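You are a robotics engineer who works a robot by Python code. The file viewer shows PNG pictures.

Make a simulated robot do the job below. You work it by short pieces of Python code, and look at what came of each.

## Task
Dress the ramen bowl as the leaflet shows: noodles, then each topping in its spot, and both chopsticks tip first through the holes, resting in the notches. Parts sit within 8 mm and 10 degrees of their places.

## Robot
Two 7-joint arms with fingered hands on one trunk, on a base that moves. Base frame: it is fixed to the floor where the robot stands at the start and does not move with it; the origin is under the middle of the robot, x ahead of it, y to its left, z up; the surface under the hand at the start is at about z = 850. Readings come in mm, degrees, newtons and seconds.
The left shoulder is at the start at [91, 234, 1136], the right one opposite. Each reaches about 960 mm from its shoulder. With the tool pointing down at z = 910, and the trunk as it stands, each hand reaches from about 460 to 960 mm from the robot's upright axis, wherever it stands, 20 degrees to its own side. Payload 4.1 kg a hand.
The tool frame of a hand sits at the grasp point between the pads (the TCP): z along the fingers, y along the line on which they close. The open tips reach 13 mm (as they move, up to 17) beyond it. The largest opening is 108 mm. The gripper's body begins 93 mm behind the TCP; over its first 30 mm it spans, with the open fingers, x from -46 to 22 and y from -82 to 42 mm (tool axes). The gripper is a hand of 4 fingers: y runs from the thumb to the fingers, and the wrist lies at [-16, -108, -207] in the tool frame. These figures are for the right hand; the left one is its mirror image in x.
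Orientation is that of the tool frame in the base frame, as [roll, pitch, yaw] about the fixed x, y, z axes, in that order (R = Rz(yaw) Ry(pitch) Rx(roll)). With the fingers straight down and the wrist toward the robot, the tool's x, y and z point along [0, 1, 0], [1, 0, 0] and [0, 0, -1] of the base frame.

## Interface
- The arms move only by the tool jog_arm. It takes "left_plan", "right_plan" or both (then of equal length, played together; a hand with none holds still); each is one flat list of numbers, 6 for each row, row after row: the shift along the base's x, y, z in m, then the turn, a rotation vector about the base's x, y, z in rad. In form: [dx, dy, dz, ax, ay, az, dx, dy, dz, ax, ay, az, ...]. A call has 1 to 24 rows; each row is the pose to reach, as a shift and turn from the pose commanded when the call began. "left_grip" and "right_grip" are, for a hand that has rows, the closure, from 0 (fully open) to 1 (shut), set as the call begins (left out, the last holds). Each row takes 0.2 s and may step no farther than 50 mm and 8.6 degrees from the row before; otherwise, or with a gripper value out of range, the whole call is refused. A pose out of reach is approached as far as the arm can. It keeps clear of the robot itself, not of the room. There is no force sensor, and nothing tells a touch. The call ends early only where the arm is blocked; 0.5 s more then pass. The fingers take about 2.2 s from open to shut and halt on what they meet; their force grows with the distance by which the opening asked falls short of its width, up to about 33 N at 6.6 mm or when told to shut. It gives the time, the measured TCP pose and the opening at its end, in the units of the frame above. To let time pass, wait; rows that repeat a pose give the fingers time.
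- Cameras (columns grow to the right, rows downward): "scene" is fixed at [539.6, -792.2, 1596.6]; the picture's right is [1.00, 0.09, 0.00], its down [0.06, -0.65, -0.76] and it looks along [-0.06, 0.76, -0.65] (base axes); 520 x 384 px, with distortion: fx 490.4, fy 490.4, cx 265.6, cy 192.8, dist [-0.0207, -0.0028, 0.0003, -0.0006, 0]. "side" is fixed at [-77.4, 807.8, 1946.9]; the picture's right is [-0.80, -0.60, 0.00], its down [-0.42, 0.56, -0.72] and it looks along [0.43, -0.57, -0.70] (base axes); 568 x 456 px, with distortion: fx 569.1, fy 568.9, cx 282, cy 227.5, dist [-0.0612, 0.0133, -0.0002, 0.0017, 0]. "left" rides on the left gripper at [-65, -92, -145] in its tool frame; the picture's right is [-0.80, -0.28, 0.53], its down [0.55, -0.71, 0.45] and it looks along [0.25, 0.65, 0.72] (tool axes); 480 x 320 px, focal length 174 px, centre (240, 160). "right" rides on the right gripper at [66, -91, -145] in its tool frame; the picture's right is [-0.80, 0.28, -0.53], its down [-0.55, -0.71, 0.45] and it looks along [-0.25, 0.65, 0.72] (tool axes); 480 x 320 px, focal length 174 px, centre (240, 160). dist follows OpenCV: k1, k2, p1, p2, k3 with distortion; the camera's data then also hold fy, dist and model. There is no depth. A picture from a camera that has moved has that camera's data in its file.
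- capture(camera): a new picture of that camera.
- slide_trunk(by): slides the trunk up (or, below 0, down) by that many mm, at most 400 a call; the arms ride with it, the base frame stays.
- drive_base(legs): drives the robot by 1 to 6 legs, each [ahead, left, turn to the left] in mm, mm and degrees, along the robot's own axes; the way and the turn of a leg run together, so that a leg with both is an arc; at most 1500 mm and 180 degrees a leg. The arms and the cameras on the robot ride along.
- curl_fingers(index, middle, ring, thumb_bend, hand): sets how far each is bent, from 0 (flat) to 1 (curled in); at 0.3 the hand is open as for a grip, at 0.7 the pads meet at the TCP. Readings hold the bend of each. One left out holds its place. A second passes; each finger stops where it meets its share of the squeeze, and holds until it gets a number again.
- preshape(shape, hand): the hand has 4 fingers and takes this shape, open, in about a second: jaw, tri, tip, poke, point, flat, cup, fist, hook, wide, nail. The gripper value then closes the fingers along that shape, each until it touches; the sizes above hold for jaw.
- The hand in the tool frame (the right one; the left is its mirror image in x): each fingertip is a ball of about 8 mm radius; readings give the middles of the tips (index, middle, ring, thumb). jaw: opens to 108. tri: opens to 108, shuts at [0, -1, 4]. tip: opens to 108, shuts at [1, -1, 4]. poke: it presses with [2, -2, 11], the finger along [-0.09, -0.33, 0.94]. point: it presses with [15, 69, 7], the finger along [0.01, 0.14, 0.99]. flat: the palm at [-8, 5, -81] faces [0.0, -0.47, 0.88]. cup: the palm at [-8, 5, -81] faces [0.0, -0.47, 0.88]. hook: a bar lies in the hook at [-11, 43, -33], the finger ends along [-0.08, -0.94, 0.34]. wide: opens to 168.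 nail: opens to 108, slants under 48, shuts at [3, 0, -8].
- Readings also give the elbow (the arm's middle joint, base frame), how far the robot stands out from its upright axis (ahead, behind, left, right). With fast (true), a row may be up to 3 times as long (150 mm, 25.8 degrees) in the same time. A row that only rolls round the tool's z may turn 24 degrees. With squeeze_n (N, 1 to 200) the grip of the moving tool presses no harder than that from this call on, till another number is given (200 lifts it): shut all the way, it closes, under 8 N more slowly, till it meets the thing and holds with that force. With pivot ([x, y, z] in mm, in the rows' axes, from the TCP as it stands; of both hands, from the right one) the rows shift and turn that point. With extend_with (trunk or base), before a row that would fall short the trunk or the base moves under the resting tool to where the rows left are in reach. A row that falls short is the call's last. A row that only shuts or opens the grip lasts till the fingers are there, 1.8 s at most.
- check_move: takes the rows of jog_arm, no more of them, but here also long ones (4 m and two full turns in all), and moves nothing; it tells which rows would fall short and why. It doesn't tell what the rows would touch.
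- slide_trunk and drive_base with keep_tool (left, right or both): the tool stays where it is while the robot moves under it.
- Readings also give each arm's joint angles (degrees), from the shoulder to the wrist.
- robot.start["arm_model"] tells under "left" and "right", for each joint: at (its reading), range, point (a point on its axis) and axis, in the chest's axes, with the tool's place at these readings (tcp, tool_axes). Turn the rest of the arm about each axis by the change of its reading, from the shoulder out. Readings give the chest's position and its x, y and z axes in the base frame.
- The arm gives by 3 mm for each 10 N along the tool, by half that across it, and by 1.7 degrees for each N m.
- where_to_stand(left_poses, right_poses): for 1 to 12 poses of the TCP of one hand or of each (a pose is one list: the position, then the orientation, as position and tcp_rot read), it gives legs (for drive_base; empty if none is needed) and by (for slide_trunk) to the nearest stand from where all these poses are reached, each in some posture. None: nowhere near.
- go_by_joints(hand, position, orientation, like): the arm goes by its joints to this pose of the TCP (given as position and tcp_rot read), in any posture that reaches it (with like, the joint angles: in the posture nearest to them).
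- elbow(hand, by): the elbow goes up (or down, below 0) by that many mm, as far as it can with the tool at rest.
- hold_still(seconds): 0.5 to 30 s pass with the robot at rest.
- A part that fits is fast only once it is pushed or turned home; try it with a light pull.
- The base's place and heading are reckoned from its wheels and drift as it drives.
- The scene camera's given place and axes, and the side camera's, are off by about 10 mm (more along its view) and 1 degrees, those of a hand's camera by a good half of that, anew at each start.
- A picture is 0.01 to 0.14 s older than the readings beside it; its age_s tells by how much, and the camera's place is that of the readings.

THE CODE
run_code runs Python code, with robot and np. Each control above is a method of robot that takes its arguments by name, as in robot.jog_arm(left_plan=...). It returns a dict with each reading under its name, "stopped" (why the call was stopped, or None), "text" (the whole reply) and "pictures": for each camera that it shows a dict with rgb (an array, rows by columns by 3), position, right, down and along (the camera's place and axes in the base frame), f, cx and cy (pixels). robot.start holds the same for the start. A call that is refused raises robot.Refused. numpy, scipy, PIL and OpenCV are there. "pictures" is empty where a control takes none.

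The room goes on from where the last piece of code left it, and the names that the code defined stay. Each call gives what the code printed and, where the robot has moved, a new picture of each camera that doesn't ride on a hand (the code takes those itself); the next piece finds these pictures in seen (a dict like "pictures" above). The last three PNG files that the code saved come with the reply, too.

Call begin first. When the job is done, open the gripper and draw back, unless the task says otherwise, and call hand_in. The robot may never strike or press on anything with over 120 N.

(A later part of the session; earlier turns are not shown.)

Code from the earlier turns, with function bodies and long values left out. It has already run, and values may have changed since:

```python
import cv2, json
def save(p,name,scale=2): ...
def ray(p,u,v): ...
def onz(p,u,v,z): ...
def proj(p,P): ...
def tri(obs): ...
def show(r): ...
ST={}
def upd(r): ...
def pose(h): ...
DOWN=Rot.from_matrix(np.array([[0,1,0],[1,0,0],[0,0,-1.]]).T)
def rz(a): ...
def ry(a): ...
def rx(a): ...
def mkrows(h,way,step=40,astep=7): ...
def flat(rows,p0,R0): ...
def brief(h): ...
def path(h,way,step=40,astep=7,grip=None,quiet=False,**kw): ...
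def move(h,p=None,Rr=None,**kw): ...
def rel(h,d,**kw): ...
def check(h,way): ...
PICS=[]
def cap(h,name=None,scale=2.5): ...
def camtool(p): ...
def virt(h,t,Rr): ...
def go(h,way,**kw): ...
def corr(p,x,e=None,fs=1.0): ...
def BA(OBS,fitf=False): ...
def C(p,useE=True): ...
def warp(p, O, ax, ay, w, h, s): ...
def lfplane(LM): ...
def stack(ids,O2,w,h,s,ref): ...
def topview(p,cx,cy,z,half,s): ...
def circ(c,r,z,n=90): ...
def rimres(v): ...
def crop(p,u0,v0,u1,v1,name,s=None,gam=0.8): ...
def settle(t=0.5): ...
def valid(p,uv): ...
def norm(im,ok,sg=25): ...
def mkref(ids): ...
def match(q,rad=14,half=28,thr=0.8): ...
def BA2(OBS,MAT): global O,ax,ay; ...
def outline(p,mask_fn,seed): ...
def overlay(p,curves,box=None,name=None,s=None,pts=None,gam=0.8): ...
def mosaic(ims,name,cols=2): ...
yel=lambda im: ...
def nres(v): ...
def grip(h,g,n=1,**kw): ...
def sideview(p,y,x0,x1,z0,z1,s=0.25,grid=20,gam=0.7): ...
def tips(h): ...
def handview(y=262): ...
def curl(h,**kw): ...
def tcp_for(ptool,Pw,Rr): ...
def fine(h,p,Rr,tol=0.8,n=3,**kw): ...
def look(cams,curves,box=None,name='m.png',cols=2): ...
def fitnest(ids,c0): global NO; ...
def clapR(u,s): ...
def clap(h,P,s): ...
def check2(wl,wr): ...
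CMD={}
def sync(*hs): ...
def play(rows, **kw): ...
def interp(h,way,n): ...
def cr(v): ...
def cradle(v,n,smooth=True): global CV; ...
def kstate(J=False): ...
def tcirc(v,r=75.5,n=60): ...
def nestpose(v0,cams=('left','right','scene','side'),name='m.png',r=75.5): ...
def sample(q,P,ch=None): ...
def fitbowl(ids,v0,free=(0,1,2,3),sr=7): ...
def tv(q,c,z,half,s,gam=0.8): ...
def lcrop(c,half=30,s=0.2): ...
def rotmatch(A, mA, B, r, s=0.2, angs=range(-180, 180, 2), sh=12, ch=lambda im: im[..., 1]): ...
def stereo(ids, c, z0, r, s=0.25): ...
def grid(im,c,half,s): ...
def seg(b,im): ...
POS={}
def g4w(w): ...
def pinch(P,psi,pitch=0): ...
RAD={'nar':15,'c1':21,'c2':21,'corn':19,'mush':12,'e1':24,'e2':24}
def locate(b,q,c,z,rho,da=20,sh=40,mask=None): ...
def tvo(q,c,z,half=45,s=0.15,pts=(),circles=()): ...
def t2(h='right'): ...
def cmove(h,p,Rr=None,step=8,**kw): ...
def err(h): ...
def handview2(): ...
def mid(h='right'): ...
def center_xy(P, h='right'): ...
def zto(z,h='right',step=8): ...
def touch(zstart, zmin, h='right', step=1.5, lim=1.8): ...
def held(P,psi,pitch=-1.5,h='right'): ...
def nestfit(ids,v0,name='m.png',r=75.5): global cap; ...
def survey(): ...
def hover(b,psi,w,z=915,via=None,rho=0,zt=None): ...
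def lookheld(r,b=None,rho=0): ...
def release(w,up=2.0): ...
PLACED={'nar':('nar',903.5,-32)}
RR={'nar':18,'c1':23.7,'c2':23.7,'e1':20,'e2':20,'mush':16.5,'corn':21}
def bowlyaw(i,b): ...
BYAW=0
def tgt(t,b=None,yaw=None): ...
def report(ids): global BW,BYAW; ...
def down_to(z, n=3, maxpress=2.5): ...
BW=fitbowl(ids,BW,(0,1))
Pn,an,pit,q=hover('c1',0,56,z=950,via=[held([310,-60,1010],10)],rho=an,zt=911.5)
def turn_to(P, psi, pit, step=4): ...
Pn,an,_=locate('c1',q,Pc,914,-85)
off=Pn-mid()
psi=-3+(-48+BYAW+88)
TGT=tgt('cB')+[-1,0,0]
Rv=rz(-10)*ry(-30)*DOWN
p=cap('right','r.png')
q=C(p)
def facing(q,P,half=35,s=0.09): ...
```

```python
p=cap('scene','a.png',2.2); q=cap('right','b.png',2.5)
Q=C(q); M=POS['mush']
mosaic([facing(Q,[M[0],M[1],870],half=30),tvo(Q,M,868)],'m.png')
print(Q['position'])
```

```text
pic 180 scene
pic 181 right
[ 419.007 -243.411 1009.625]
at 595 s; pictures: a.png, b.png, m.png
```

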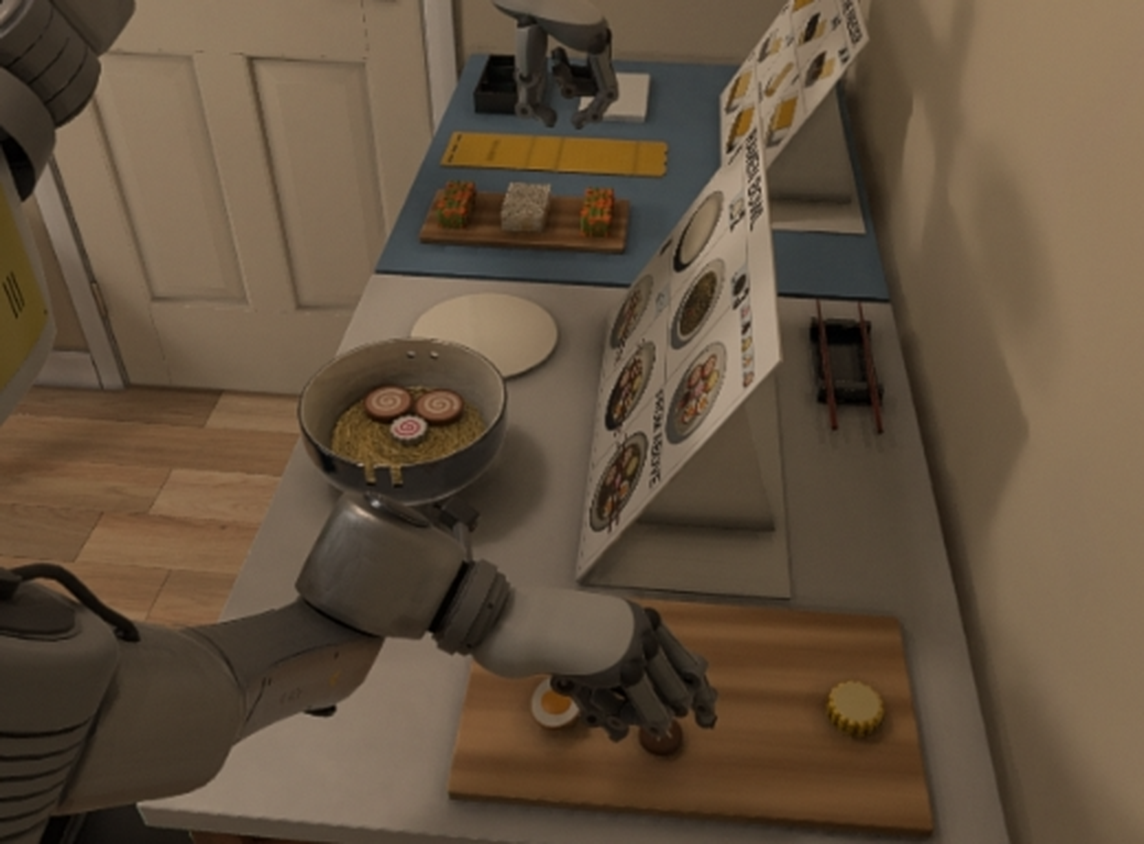

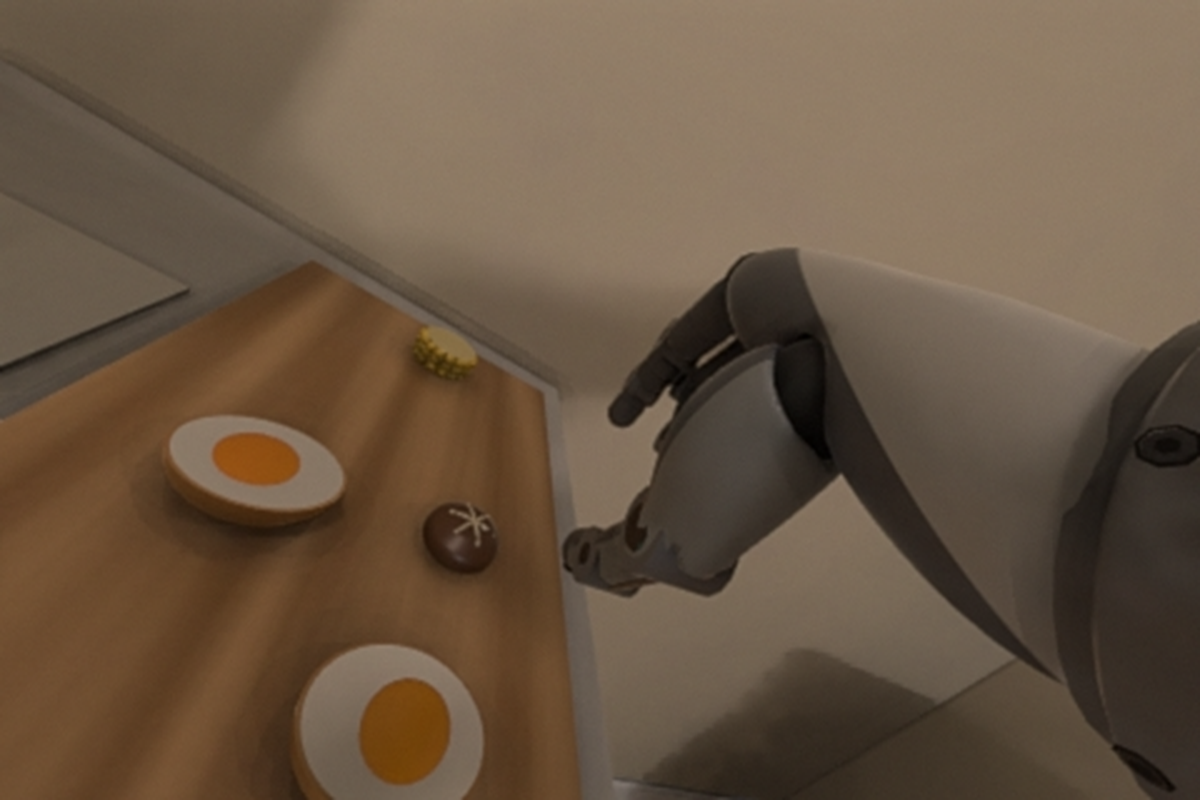

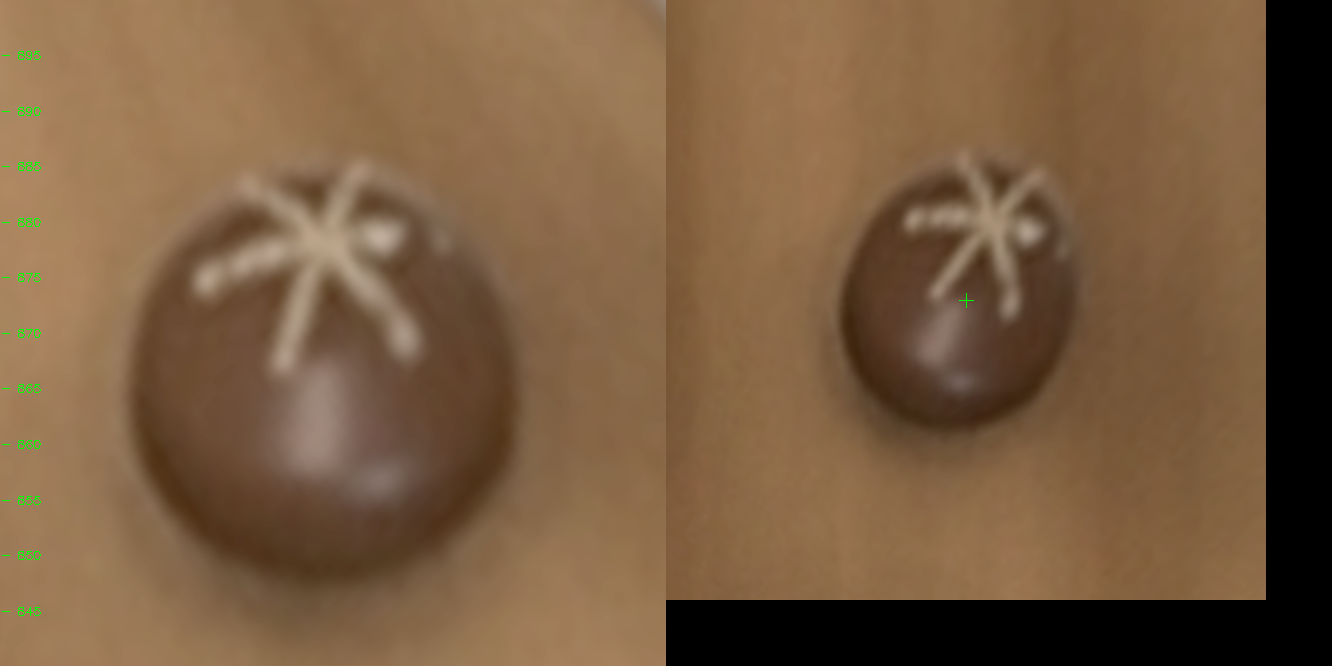

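```python
for p in PICS[100:]:
    if p['cam'] in('left','right'): print(p['id'],p['cam'],p['tcp'][0].round(0),p['tcp'][1].as_euler('xyz',degrees=True).round(0),np.round(p['base'],0))
print(RR,RAD)
```

```text
101 right [310.   5. 974.] [-129.    0.   -0.] [-235.   -4.    0.]
102 left [ 311.   -0. 1012.] [-122.   -0.  180.] [-235.   -4.    0.]
105 right [ 316.  -15. 1114.] [-118.    0.   -1.] [-235.   -4.    0.]
106 left [ 341.  162. 1139.] [-118.   -0.  180.] [-235.   -4.    0.]
107 right [ 332.  -61. 1120.] [-118.    0.    0.] [-235.   -4.    0.]
110 right [ 310.  -60. 1030.] [-165.    0.   90.] [-235.   -4.    0.]
111 right [ 329. -151. 1009.] [-170.    0.  125.] [-235.   -4.    0.]
112 right [ 481. -302.  982.] [-170.   -0.   90.] [-235.   -4.    0.]
113 right [ 569. -335.  978.] [-160.    0.   80.] [-235.   -4.    0.]
114 right [ 642. -330.  970.] [-168.    0.   80.] [-235.   -4.    0.]
116 right [ 474. -201.  908.] [180.   0. 110.] [-235.   -4.    0.]
118 right [ 477. -198.  876.] [180.   0. 110.] [-235.   -4.    0.]
120 right [ 475. -200.  892.] [-180.    0.  110.] [-235.   -4.    0.]
122 right [ 400.  -14. 1058.] [145.   0. 145.] [-235.   -4.    0.]
123 right [ 400.  -14. 1058.] [145.   0. 145.] [-235.   -4.    0.]
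124 right [ 400.  -14. 1058.] [145.   0. 145.] [-235.   -4.    0.]
125 right [ 400.  -14. 1058.] [145.   0. 145.] [-235.   -4.    0.]
126 right [ 400.  -14. 1058.] [145.   0. 145.] [-235.   -4.    0.]
127 right [ 400.  -14. 1058.] [145.   0. 145.] [-235.   -4.    0.]
128 right [ 475. -199.  908.] [178.   0. 110.] [-235.   -4.    0.]
129 right [ 472. -198.  877.] [179.   0. 110.] [-235.   -4.    0.]
131 right [ 474. -198.  890.] [179.  -0. 110.] [-235.   -4.    0.]
133 right [ 472. -197.  925.] [179.  -0. 110.] [-235.   -4.    0.]
135 right [ 474. -198.  865.] [178.  -0. 110.] [-235.   -4.    0.]
137 right [ 475. -199.  880.] [178.  -0. 110.] [-235.   -4.    0.]
139 right [302.  -4. 921.] [179.   0.  68.] [-235.   -4.    0.]
140 right [302.  -6. 896.] [179.   0.  68.] [-235.   -4.    0.]
141 right [ 312.  -69. 1031.] [-165.    0.   90.] [-235.   -4.    0.]
142 right [ 329. -150. 1010.] [-170.   -0.  125.] [-235.   -4.    0.]
143 right [ 310.  -69. 1029.] [-165.   -0.   90.] [-235.   -4.    0.]
144 right [ 329. -153. 1011.] [-170.   -0.  125.] [-235.   -4.    0.]
145 right [ 310.  -70. 1030.] [-165.    0.   90.] [-235.   -4.    0.]
146 right [ 330. -150. 1010.] [-170.    0.  125.] [-235.   -4.    0.]
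147 right [ 641. -294.  921.] [179.   0.  65.] [-235.   -4.    0.]
149 right [ 641. -292.  865.] [179.   0.  65.] [-235.   -4.    0.]
151 right [ 641. -292.  878.] [179.   0.  65.] [-235.   -4.    0.]
153 right [327.  41. 903.] [178.  -0.  72.] [-235.   -4.    0.]
154 right [ 308.  -69. 1030.] [-165.   -0.   90.] [-235.   -4.    0.]
155 right [ 333. -152. 1008.] [-170.    0.  125.] [-235.   -4.    0.]
156 right [ 308.  -70. 1030.] [-165.    0.   90.] [-129. -143.    0.]
157 right [ 331. -149. 1012.] [-170.   -0.  125.] [-129. -143.    0.]
158 right [ 636. -221.  926.] [178.  -0. 173.] [-129. -143.    0.]
160 right [ 635. -216.  884.] [178.   0. 173.] [-129. -143.    0.]
162 right [ 635. -213.  922.] [178.   0. 173.] [-129. -143.    0.]
163 right [ 633. -214.  878.] [178.   0. 173.] [-129. -143.    0.]
165 right [ 633. -215.  866.] [178.  -0. 173.] [-129. -143.    0.]
167 right [278.  35. 908.] [179.   0. 129.] [-129. -143.    0.]
168 right [ 310.  -70. 1032.] [-165.    0.   90.] [-129. -143.    0.]
169 right [ 331. -152. 1010.] [-170.    0.  125.] [-129. -143.    0.]
172 right [307.  -8. 952.] [178.   0.  90.] [-129. -143.    0.]
173 right [308.  -6. 914.] [178.   0.  90.] [-129. -143.    0.]
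175 right [304. -18. 978.] [179.  -0.  80.] [-129. -143.    0.]
176 right [275.  37. 914.] [178.   0. 128.] [-129. -143.    0.]
177 right [ 309.  -69. 1032.] [-165.    0.   90.] [-129. -143.    0.]
178 right [ 331. -151. 1009.] [-170.   -0.  125.] [-129. -143.    0.]
179 right [ 560. -334.  936.] [150.   0.  80.] [-129. -143.    0.]
181 right [ 560. -334.  936.] [150.   0.  80.] [-129. -143.    0.]
{'nar': 18, 'c1': 23.7, 'c2': 23.7, 'e1': 20, 'e2': 20, 'mush': 16.5, 'corn': 21} {'nar': 15, 'c1': 21, 'c2': 21, 'corn': 19, 'mush': 12, 'e1': 24, 'e2': 24}
at 595 s; pictures: none, as the robot has not moved
```

```python
t=np.array([436,201,1131.])
ims=[sideview(C(i),t[1],t[0]-90,t[0]+90,t[2]-25,t[2]+110,0.3,grid=10) for i in range(122,128)]
mosaic(ims,'m.png',3)
```

```text
at 595 s; pictures: m.png
```

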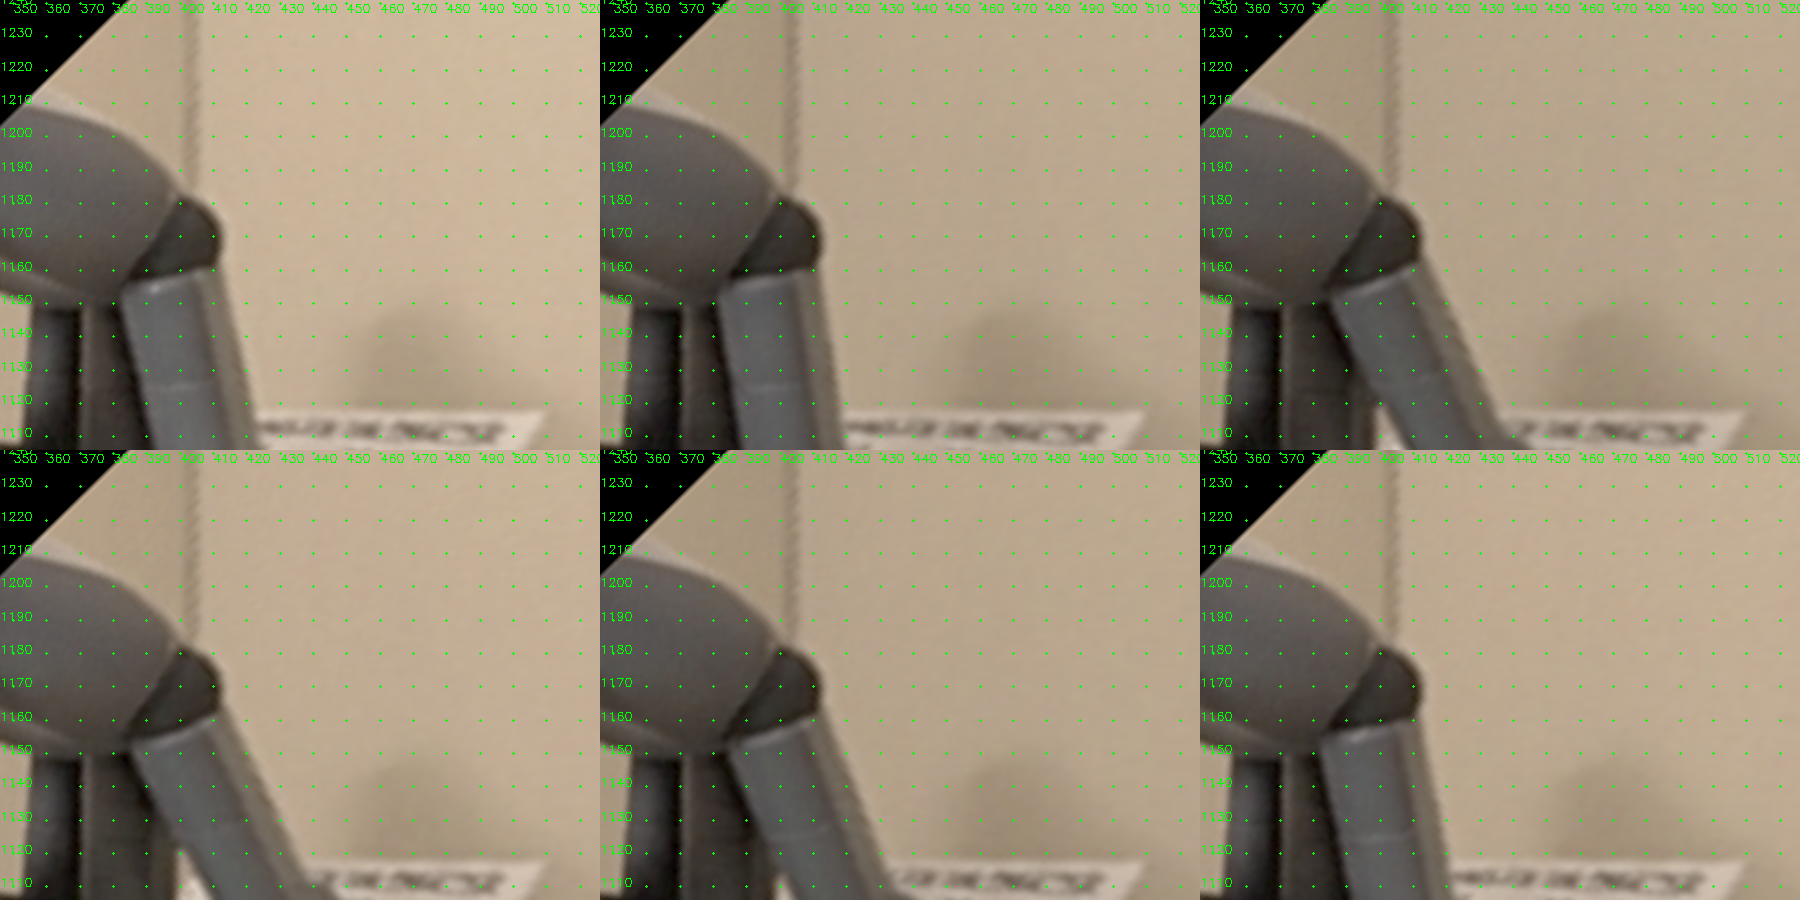

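```python
import linecache
t=np.array([310,90,1065.])
ims=[sideview(C(i),t[1],t[0]-90,t[0]+90,t[2]-25,t[2]+110,0.3,grid=10) for i in range(122,128)]
mosaic(ims,'m.png',3)
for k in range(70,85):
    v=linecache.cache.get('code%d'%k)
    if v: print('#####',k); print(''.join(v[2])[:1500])
```

```text
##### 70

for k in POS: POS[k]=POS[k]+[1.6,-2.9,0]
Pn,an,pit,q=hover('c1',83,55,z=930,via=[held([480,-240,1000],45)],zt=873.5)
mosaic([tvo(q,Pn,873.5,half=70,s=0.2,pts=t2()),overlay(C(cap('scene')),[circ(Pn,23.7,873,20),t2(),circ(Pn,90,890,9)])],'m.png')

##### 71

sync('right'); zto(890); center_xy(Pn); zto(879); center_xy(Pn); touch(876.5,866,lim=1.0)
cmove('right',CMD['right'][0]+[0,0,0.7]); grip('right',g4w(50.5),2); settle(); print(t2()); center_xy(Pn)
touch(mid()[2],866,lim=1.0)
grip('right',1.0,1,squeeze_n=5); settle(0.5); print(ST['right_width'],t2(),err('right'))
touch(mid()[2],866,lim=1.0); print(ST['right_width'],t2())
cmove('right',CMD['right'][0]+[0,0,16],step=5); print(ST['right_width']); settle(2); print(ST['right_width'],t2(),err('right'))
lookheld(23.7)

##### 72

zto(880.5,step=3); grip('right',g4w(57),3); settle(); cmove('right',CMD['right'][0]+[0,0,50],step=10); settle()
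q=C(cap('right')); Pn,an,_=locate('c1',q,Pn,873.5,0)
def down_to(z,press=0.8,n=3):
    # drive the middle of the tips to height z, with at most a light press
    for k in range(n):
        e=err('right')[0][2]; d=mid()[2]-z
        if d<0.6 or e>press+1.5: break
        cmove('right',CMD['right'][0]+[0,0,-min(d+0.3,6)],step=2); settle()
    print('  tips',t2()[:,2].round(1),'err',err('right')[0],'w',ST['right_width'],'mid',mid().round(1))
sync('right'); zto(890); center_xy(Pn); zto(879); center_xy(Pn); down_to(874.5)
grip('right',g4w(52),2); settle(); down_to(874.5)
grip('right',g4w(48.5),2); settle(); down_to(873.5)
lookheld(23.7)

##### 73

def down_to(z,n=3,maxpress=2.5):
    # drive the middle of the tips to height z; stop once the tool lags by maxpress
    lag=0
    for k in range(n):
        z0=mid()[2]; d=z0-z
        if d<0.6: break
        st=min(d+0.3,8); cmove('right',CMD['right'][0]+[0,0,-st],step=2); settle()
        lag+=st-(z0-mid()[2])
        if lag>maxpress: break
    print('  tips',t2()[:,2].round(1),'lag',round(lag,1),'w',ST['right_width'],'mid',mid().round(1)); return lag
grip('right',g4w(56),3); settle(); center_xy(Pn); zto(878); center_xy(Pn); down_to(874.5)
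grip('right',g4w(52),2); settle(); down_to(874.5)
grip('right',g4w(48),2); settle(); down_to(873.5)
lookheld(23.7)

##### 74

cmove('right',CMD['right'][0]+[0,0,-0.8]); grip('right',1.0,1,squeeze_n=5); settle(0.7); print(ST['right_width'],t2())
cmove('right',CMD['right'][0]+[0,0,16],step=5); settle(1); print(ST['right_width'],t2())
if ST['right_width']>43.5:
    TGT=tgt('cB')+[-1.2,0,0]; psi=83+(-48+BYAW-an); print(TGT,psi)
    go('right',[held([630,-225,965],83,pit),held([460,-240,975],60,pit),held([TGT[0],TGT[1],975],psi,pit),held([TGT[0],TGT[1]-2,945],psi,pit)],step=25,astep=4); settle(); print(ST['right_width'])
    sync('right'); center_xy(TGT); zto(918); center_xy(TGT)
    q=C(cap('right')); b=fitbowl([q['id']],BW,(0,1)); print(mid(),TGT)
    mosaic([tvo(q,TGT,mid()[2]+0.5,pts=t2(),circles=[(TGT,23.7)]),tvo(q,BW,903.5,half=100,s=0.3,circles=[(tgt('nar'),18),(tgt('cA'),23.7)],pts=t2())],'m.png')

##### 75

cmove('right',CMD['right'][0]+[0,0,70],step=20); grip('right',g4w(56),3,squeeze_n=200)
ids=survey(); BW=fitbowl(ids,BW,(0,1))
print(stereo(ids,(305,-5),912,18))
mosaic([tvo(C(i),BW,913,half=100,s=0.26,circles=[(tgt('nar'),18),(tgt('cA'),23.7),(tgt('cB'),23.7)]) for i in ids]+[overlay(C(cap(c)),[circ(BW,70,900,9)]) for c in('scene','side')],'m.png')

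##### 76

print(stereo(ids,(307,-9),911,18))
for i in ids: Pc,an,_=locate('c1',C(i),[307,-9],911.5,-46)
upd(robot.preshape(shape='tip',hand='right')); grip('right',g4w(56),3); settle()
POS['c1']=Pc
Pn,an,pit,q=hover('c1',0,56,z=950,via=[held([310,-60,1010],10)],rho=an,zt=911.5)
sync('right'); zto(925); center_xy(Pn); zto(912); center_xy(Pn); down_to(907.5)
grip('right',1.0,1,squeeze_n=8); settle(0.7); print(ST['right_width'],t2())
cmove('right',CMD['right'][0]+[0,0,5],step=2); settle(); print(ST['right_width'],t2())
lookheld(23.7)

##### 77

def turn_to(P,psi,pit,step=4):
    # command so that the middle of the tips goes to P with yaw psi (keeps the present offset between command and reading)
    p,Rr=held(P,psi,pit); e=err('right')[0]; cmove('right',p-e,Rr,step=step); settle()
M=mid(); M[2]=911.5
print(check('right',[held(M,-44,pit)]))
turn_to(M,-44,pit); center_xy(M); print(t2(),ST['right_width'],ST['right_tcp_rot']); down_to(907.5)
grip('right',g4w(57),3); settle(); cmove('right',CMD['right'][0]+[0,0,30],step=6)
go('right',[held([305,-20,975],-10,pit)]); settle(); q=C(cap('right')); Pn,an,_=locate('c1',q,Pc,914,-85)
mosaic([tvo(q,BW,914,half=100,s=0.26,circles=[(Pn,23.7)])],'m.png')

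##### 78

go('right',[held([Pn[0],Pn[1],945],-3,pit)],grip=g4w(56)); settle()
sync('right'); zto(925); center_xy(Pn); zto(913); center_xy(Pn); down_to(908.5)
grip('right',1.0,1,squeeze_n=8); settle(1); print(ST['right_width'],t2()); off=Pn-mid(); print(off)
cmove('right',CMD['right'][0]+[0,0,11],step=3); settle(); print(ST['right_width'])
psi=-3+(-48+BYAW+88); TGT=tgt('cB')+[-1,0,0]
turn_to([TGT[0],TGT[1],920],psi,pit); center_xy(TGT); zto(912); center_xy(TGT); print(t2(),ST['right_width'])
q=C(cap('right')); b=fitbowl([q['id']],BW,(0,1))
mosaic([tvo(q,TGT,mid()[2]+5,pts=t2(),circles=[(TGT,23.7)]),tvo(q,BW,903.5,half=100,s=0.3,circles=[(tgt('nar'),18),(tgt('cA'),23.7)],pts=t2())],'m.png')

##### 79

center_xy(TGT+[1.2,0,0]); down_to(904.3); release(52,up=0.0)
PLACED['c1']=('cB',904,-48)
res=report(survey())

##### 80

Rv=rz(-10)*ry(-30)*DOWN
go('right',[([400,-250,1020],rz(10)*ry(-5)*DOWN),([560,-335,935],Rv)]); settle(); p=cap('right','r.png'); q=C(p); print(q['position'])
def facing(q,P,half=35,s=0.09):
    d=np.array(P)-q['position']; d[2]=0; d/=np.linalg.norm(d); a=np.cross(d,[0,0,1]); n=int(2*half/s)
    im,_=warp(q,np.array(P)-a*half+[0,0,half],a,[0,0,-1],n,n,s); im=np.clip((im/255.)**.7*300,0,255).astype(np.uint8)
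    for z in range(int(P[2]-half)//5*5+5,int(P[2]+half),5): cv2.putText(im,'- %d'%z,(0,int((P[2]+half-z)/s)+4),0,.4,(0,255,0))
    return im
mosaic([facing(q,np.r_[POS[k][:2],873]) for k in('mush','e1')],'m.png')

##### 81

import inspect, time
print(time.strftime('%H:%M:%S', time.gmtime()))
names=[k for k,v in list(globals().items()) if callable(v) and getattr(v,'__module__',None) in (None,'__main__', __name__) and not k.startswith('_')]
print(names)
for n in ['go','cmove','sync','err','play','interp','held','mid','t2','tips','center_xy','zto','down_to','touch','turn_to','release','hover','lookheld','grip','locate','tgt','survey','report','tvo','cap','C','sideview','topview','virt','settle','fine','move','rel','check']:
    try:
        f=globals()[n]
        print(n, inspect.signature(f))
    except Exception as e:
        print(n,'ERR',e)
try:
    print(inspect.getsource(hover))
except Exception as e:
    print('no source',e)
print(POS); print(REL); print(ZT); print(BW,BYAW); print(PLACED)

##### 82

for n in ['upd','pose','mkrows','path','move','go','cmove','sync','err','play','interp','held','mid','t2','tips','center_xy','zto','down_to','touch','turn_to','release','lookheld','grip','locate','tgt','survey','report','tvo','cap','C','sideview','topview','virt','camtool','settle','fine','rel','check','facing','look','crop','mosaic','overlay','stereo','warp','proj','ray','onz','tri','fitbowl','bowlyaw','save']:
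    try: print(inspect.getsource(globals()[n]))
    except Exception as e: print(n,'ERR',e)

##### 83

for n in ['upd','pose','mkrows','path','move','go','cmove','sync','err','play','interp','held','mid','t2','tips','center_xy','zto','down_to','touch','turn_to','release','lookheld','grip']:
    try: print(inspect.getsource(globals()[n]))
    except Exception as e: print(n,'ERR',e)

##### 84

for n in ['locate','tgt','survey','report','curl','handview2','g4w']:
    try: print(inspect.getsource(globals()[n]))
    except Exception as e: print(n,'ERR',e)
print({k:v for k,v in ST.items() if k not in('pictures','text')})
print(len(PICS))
at 595 s; pictures: m.png
```

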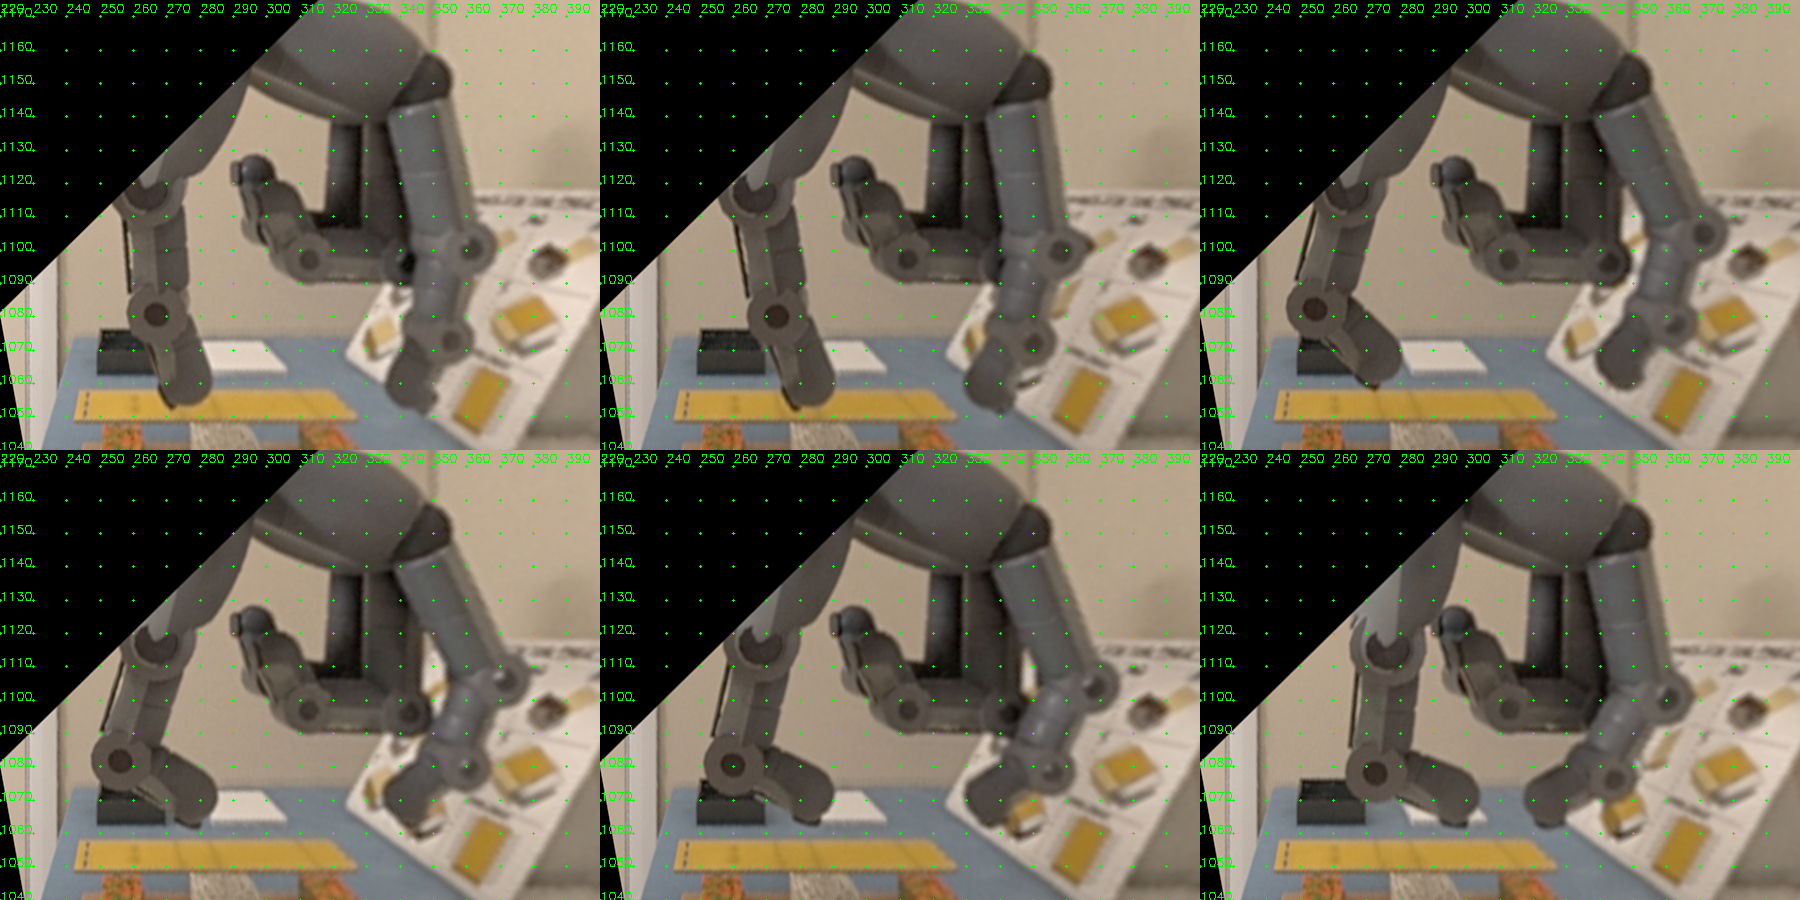

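```python
go('right',[([560,-325,975],rz(-20)*ry(-10)*DOWN)],quiet=True)
T=tgt('mush'); print(T,check('right',[held([T[0],T[1],975],-60),held([T[0],T[1],903],-60)]))
Pn,an,pit,q=hover('mush',-45,46,z=915)
print(t2())
mosaic([tvo(q,Pn,878,half=50,s=0.15,pts=t2()),overlay(C(cap('scene')),[circ(Pn,17,864,20),t2(),circ(Pn,70,890,9)])],'m.png')
```

```text
[255.627  -7.84    0.   ] right hand would fall short: row 1, 2 (row 1: joint 6, 7 at its end (1 is at the shoulder); short by 120.0 mm and 11.0 degrees; another posture of the arm reaches the last pose; with extend_with the robot looks for a place from which the rows are in reach)
right fingertips at the last pose, as now bent (base frame): [[274.0, -37.0, 902.0], [246.0, -7.0, 957.0], [228.0, -13.0, 966.0], [237.0, 21.0, 902.0]]
right grip 0.5585585585585585 w 45.7 [0.52, 0.93, 0.95, 0.54] [[0.2, 31.8, 4.8], [-8.7, -3.3, -51.5], [-27.4, -8.6, -58.6], [-3.2, -32.0, 3.6]] 
pitch -1.0775365097585237
right t 599.3 [566.2, -304.4, 918.8] [179.0, 0.1, 44.8] w 45.7 J [97.4, 43.0, -111.9, 105.9, 63.1, -78.1, 135.8] elb [321.9, -497.6, 1292.3] chest [-121.1, -140.0, 1194.1]  
pic 182 right
locate mush right [ 566.9 -303.2  878. ] rot 0.0 score 0.73
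[[ 588.51  -327.095  914.467]
 [ 541.134 -284.212  914.336]]
pic 183 scene
at 600 s; pictures: scene, side, m.png
```

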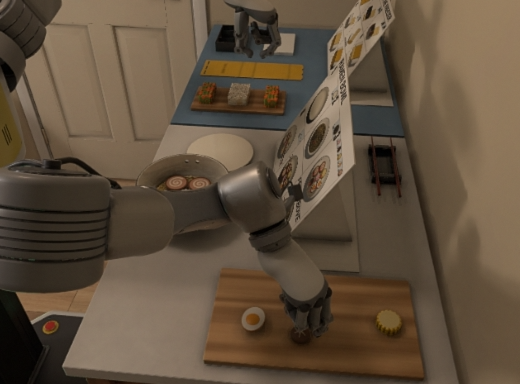

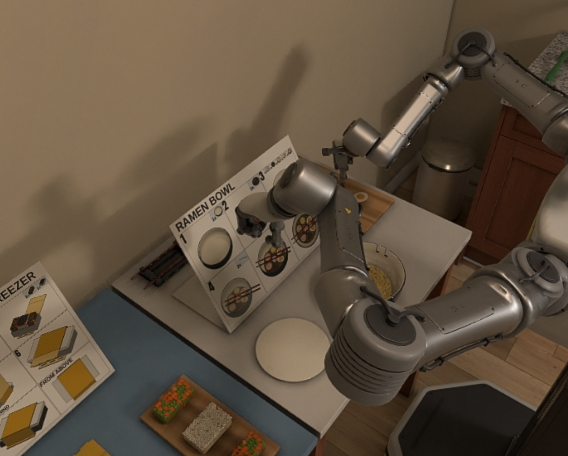

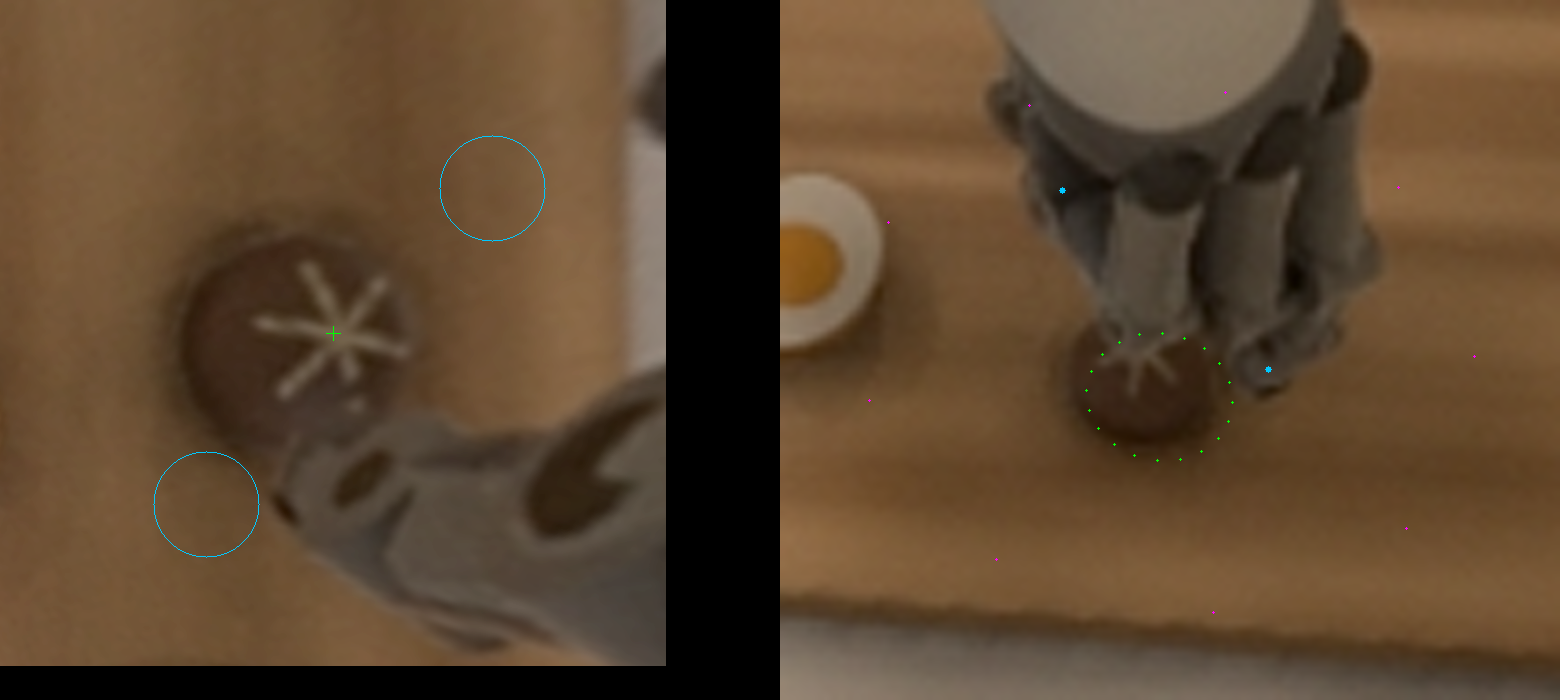

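```python
for psi in (-70,-60,-50,-45,-40,-30,100,110,120):
    way=[held([520,-290,975],-10 if psi<0 else 40),held([420,-200,985],0 if psi<0 else 80),held([T[0],T[1],975],psi),held([T[0],T[1],903],psi)]
    print(psi,check('right',way).split('\n')[0][:230])
e=lambda P,psi:list(held(P,psi)[0])+list(held(P,psi)[1].as_euler('xyz',degrees=True))
print(robot.where_to_stand(right_poses=[e([T[0],T[1],903],-65),e([T[0],T[1],975],-65),e([566,-304,873],-50)])['text'])
```

```text
-70 right hand would fall short: row 3, 4 (row 3: joint 7 at its end (1 is at the shoulder); short by 90.0 mm and 25.0 degrees; another posture of the arm reaches the last pose; with extend_with the robot looks for a place from which 
-60 right hand would fall short: row 3, 4 (row 3: joint 6, 7 at its end (1 is at the shoulder); short by 70.0 mm and 17.0 degrees; another posture of the arm reaches the last pose; with extend_with the robot looks for a place from whi
-50 right hand would fall short: row 3, 4 (row 3: joint 7 at its end (1 is at the shoulder); short by 49.0 mm and 9.0 degrees; another posture of the arm reaches the last pose; with extend_with the robot looks for a place from which t
-45 right hand would fall short: row 3, 4 (row 3: joint 6, 7 at its end (1 is at the shoulder); short by 31.0 mm and 6.0 degrees; another posture of the arm reaches the last pose; with extend_with the robot looks for a place from whic
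-40 right hand would fall short: row 3, 4 (row 3: joint 6, 7 at its end (1 is at the shoulder); short by 12.0 mm and 2.0 degrees; another posture of the arm reaches the last pose; with extend_with the robot looks for a place from whic
-30 every row is in reach
100 every row is in reach
110 every row is in reach
120 every row is in reach
legs: []
by: 0.0
at 600 s; pictures: scene, side
```

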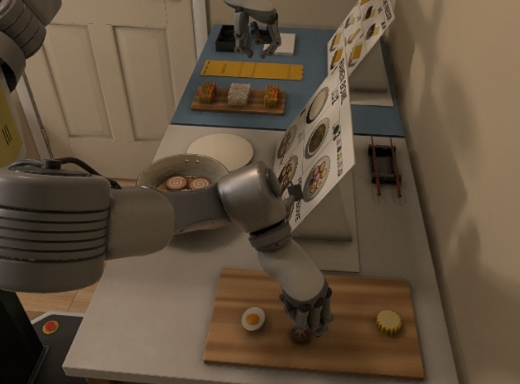

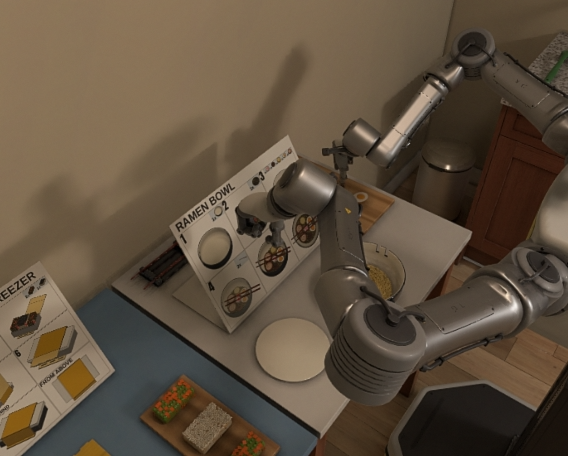

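```python
ROLL=0
def held(P,psi,pitch=None,h='right'):
    F=np.array(ST[h+'_fingertips']); d=(rx(ROLL)*DOWN).apply(F[0]-F[3])
    if pitch is None: pitch=np.degrees(np.arctan2(d[2],d[0]))
    Rr=rz(psi)*ry(pitch)*rx(ROLL)*DOWN; return tcp_for((F[0]+F[3])/2,P,Rr),Rr
def lev(h='right'):
    F=np.array(ST[h+'_fingertips']); d=(rx(ROLL)*DOWN).apply(F[0]-F[3]); return float(np.degrees(np.arctan2(d[2],d[0])))
ROLL=8
P1=Pn.copy()
grip('right',g4w(42),3); settle(); pit=lev(); print(pit)
go('right',[held([P1[0],P1[1],950],-45,pit),held([P1[0],P1[1]-10,950],20,pit),held([P1[0],P1[1],945],64,pit),held([P1[0],P1[1],908],64,pit)]); settle()
q=C(cap('right')); Pn,an,sc=locate('mush',q,P1,878,0); print(t2())
mosaic([tvo(q,Pn,878,half=50,s=0.15,pts=t2()),tvo(q,Pn,864,half=50,s=0.15,circles=[(Pn,17)])],'m.png')
```

```text
right grip 0.5945945945945946 w 42.3 [0.53, 0.93, 0.95, 0.55] [[-0.7, 30.6, 4.8], [-8.7, -3.3, -51.5], [-27.4, -8.6, -58.6], [-3.4, -30.4, 3.6]] 
-0.7631668735703027
right t 605.7 [564.6, -302.3, 912.8] [179.4, -8.0, 154.1] w 42.2 J [100.9, 48.6, -139.0, 81.1, 16.4, 31.8, 87.2] elb [300.5, -536.8, 1311.6] chest [-122.4, -140.5, 1196.1]  
pic 184 right
locate mush right [ 562.7 -302.2  878. ] rot 0.0 score 0.83
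[[ 578.45  -274.66   907.867]
 [ 554.277 -330.744  908.047]]
at 606 s; pictures: scene, side, m.png
```

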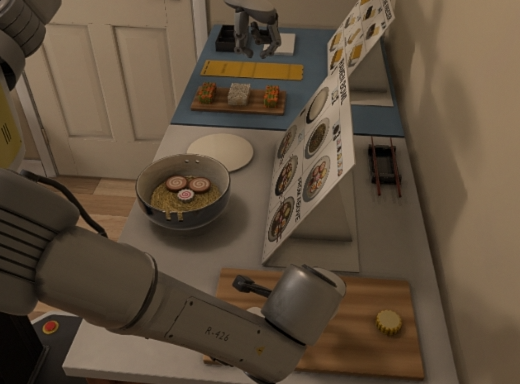

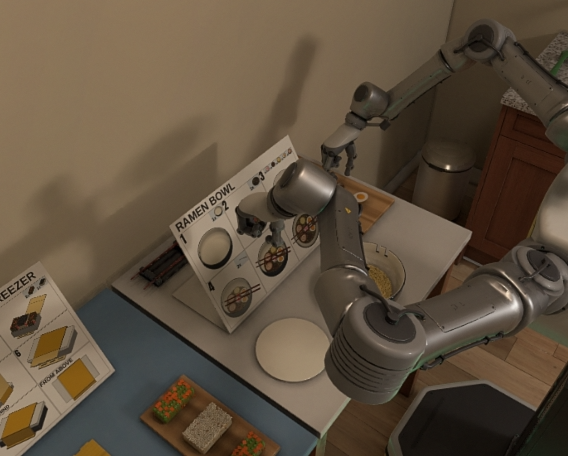

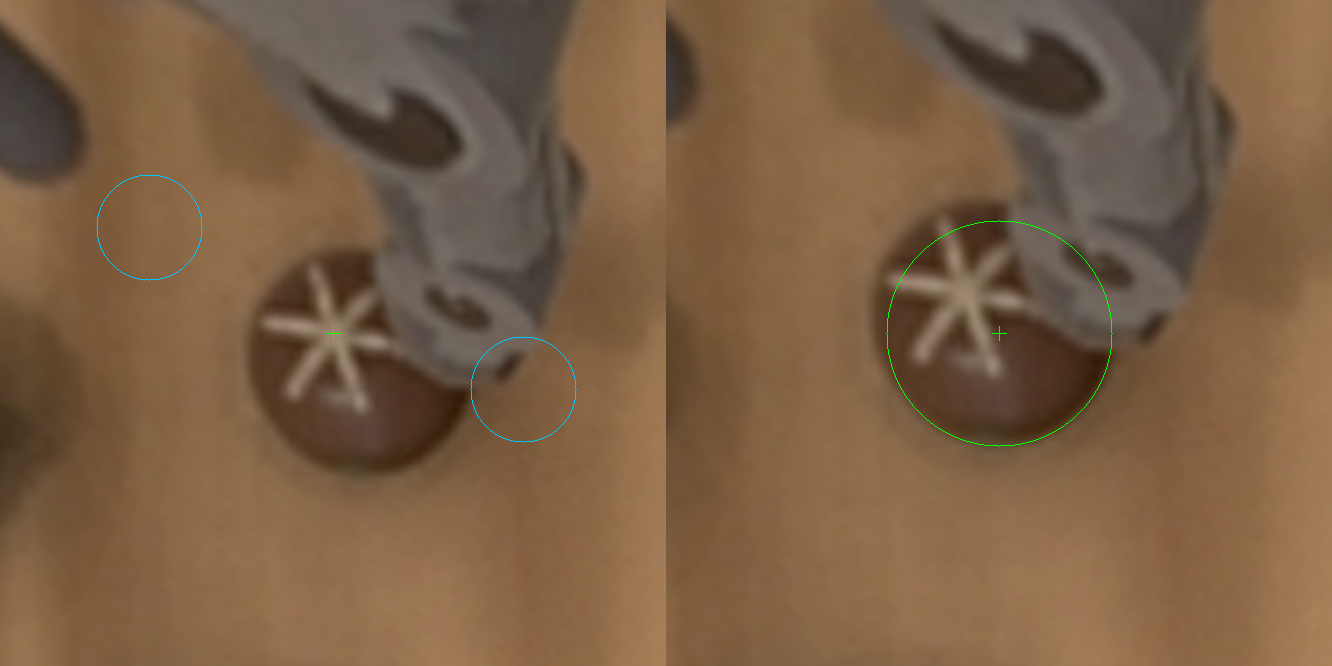

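```python
sync('right'); center_xy(Pn); zto(888); center_xy(Pn); zto(878); center_xy(Pn); down_to(873.5)
q=C(cap('right')); P2,an,sc=locate('mush',q,Pn,878,0); print(t2(),err('right'))
mosaic([tvo(q,Pn,878,half=50,s=0.15,pts=t2()),tvo(q,Pn,mid()[2],half=50,s=0.15,pts=t2()),tvo(q,Pn,864,half=50,s=0.15,circles=[(P2,17)])],'m.png',3)
```

```text
tips [873.3 873.4] lag 0.2 w 42.2 mid [ 563.5 -302.   873.4]
pic 185 right
locate mush right [ 566.5 -303.2  878. ] rot 0.0 score 0.84
[[ 575.543 -273.957  873.267]
 [ 551.37  -330.04   873.442]] (array([ 0.9, -0.4, -0.5]), array([ 0. ,  0.1, -0. ]))
at 614 s; pictures: scene, side, m.png
```

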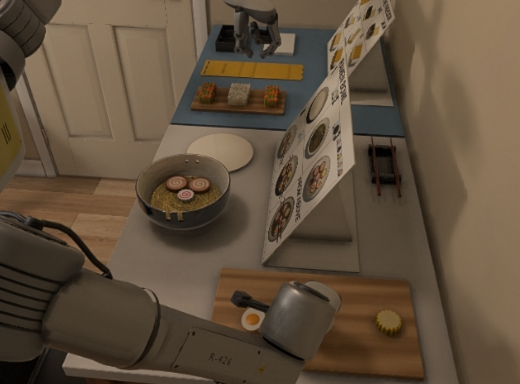

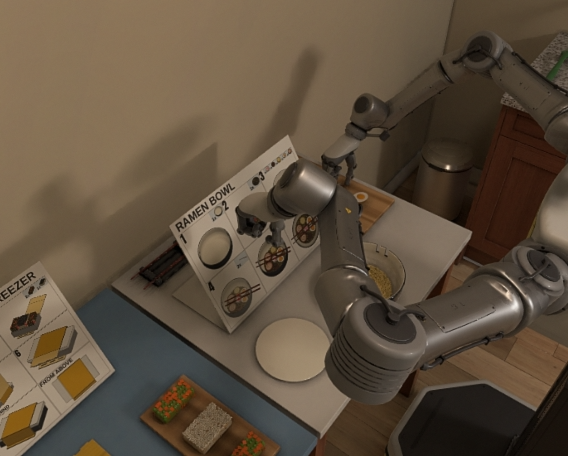

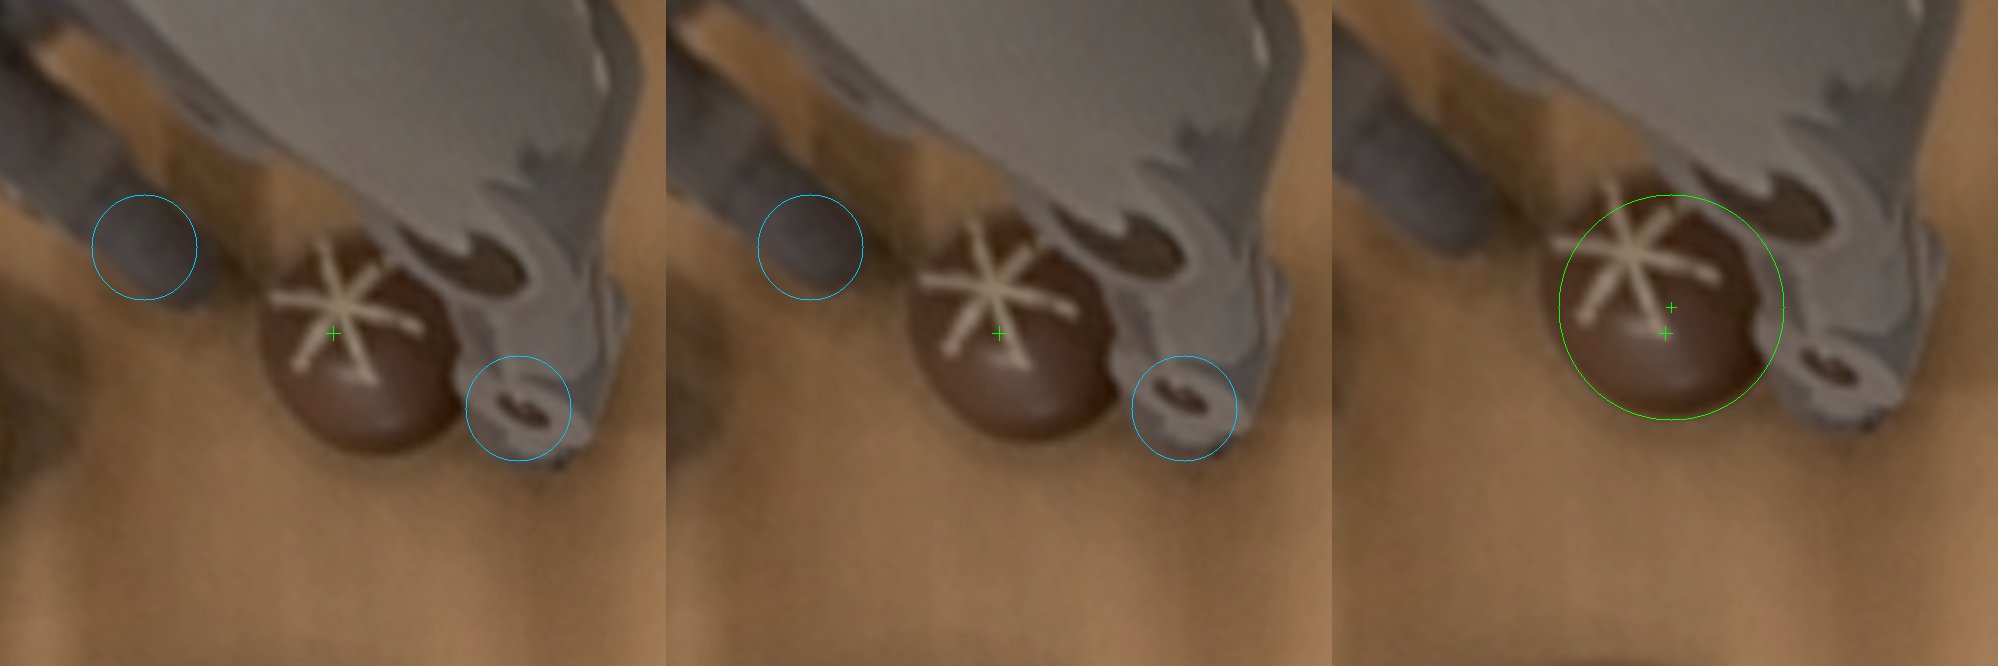

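```python
Pn=np.array([565.9,-302.9,878]); center_xy(Pn); print(mid())
grip('right',g4w(38),2); settle()
touch(mid()[2],867,step=1.2,lim=1.2); print(t2())
q=C(cap('right')); P2,an,sc=locate('mush',q,Pn,878,0); im0=tvo(q,Pn,mid()[2],half=50,s=0.15,pts=t2())
mosaic([im0,tvo(q,Pn,864,half=50,s=0.15,circles=[(P2,17)])],'m.png',3)
```

```text
[ 565.356 -302.699  874.154]
right grip 0.6306306306306306 w 40.9 [0.55, 0.93, 0.95, 0.55] [[0.2, 27.2, 4.5], [-8.7, -3.3, -51.5], [-26.5, -8.0, -60.1], [-1.7, -27.6, 3.0]] 
  cmd 873.7 tips [871.9 872.7] e -1.4
  cmd 872.5 tips [872.2 872. ] e 0.2
  cmd 871.3 tips [871.8 872.5] e 0.9
  cmd 870.1 tips [871.7 872.6] e 2.1
[[ 575.708 -277.887  871.664]
 [ 553.805 -328.402  872.644]]
pic 186 right
locate mush right [ 564.7 -301.5  878. ] rot 0.0 score 0.86
at 621 s; pictures: scene, side, m.png
```

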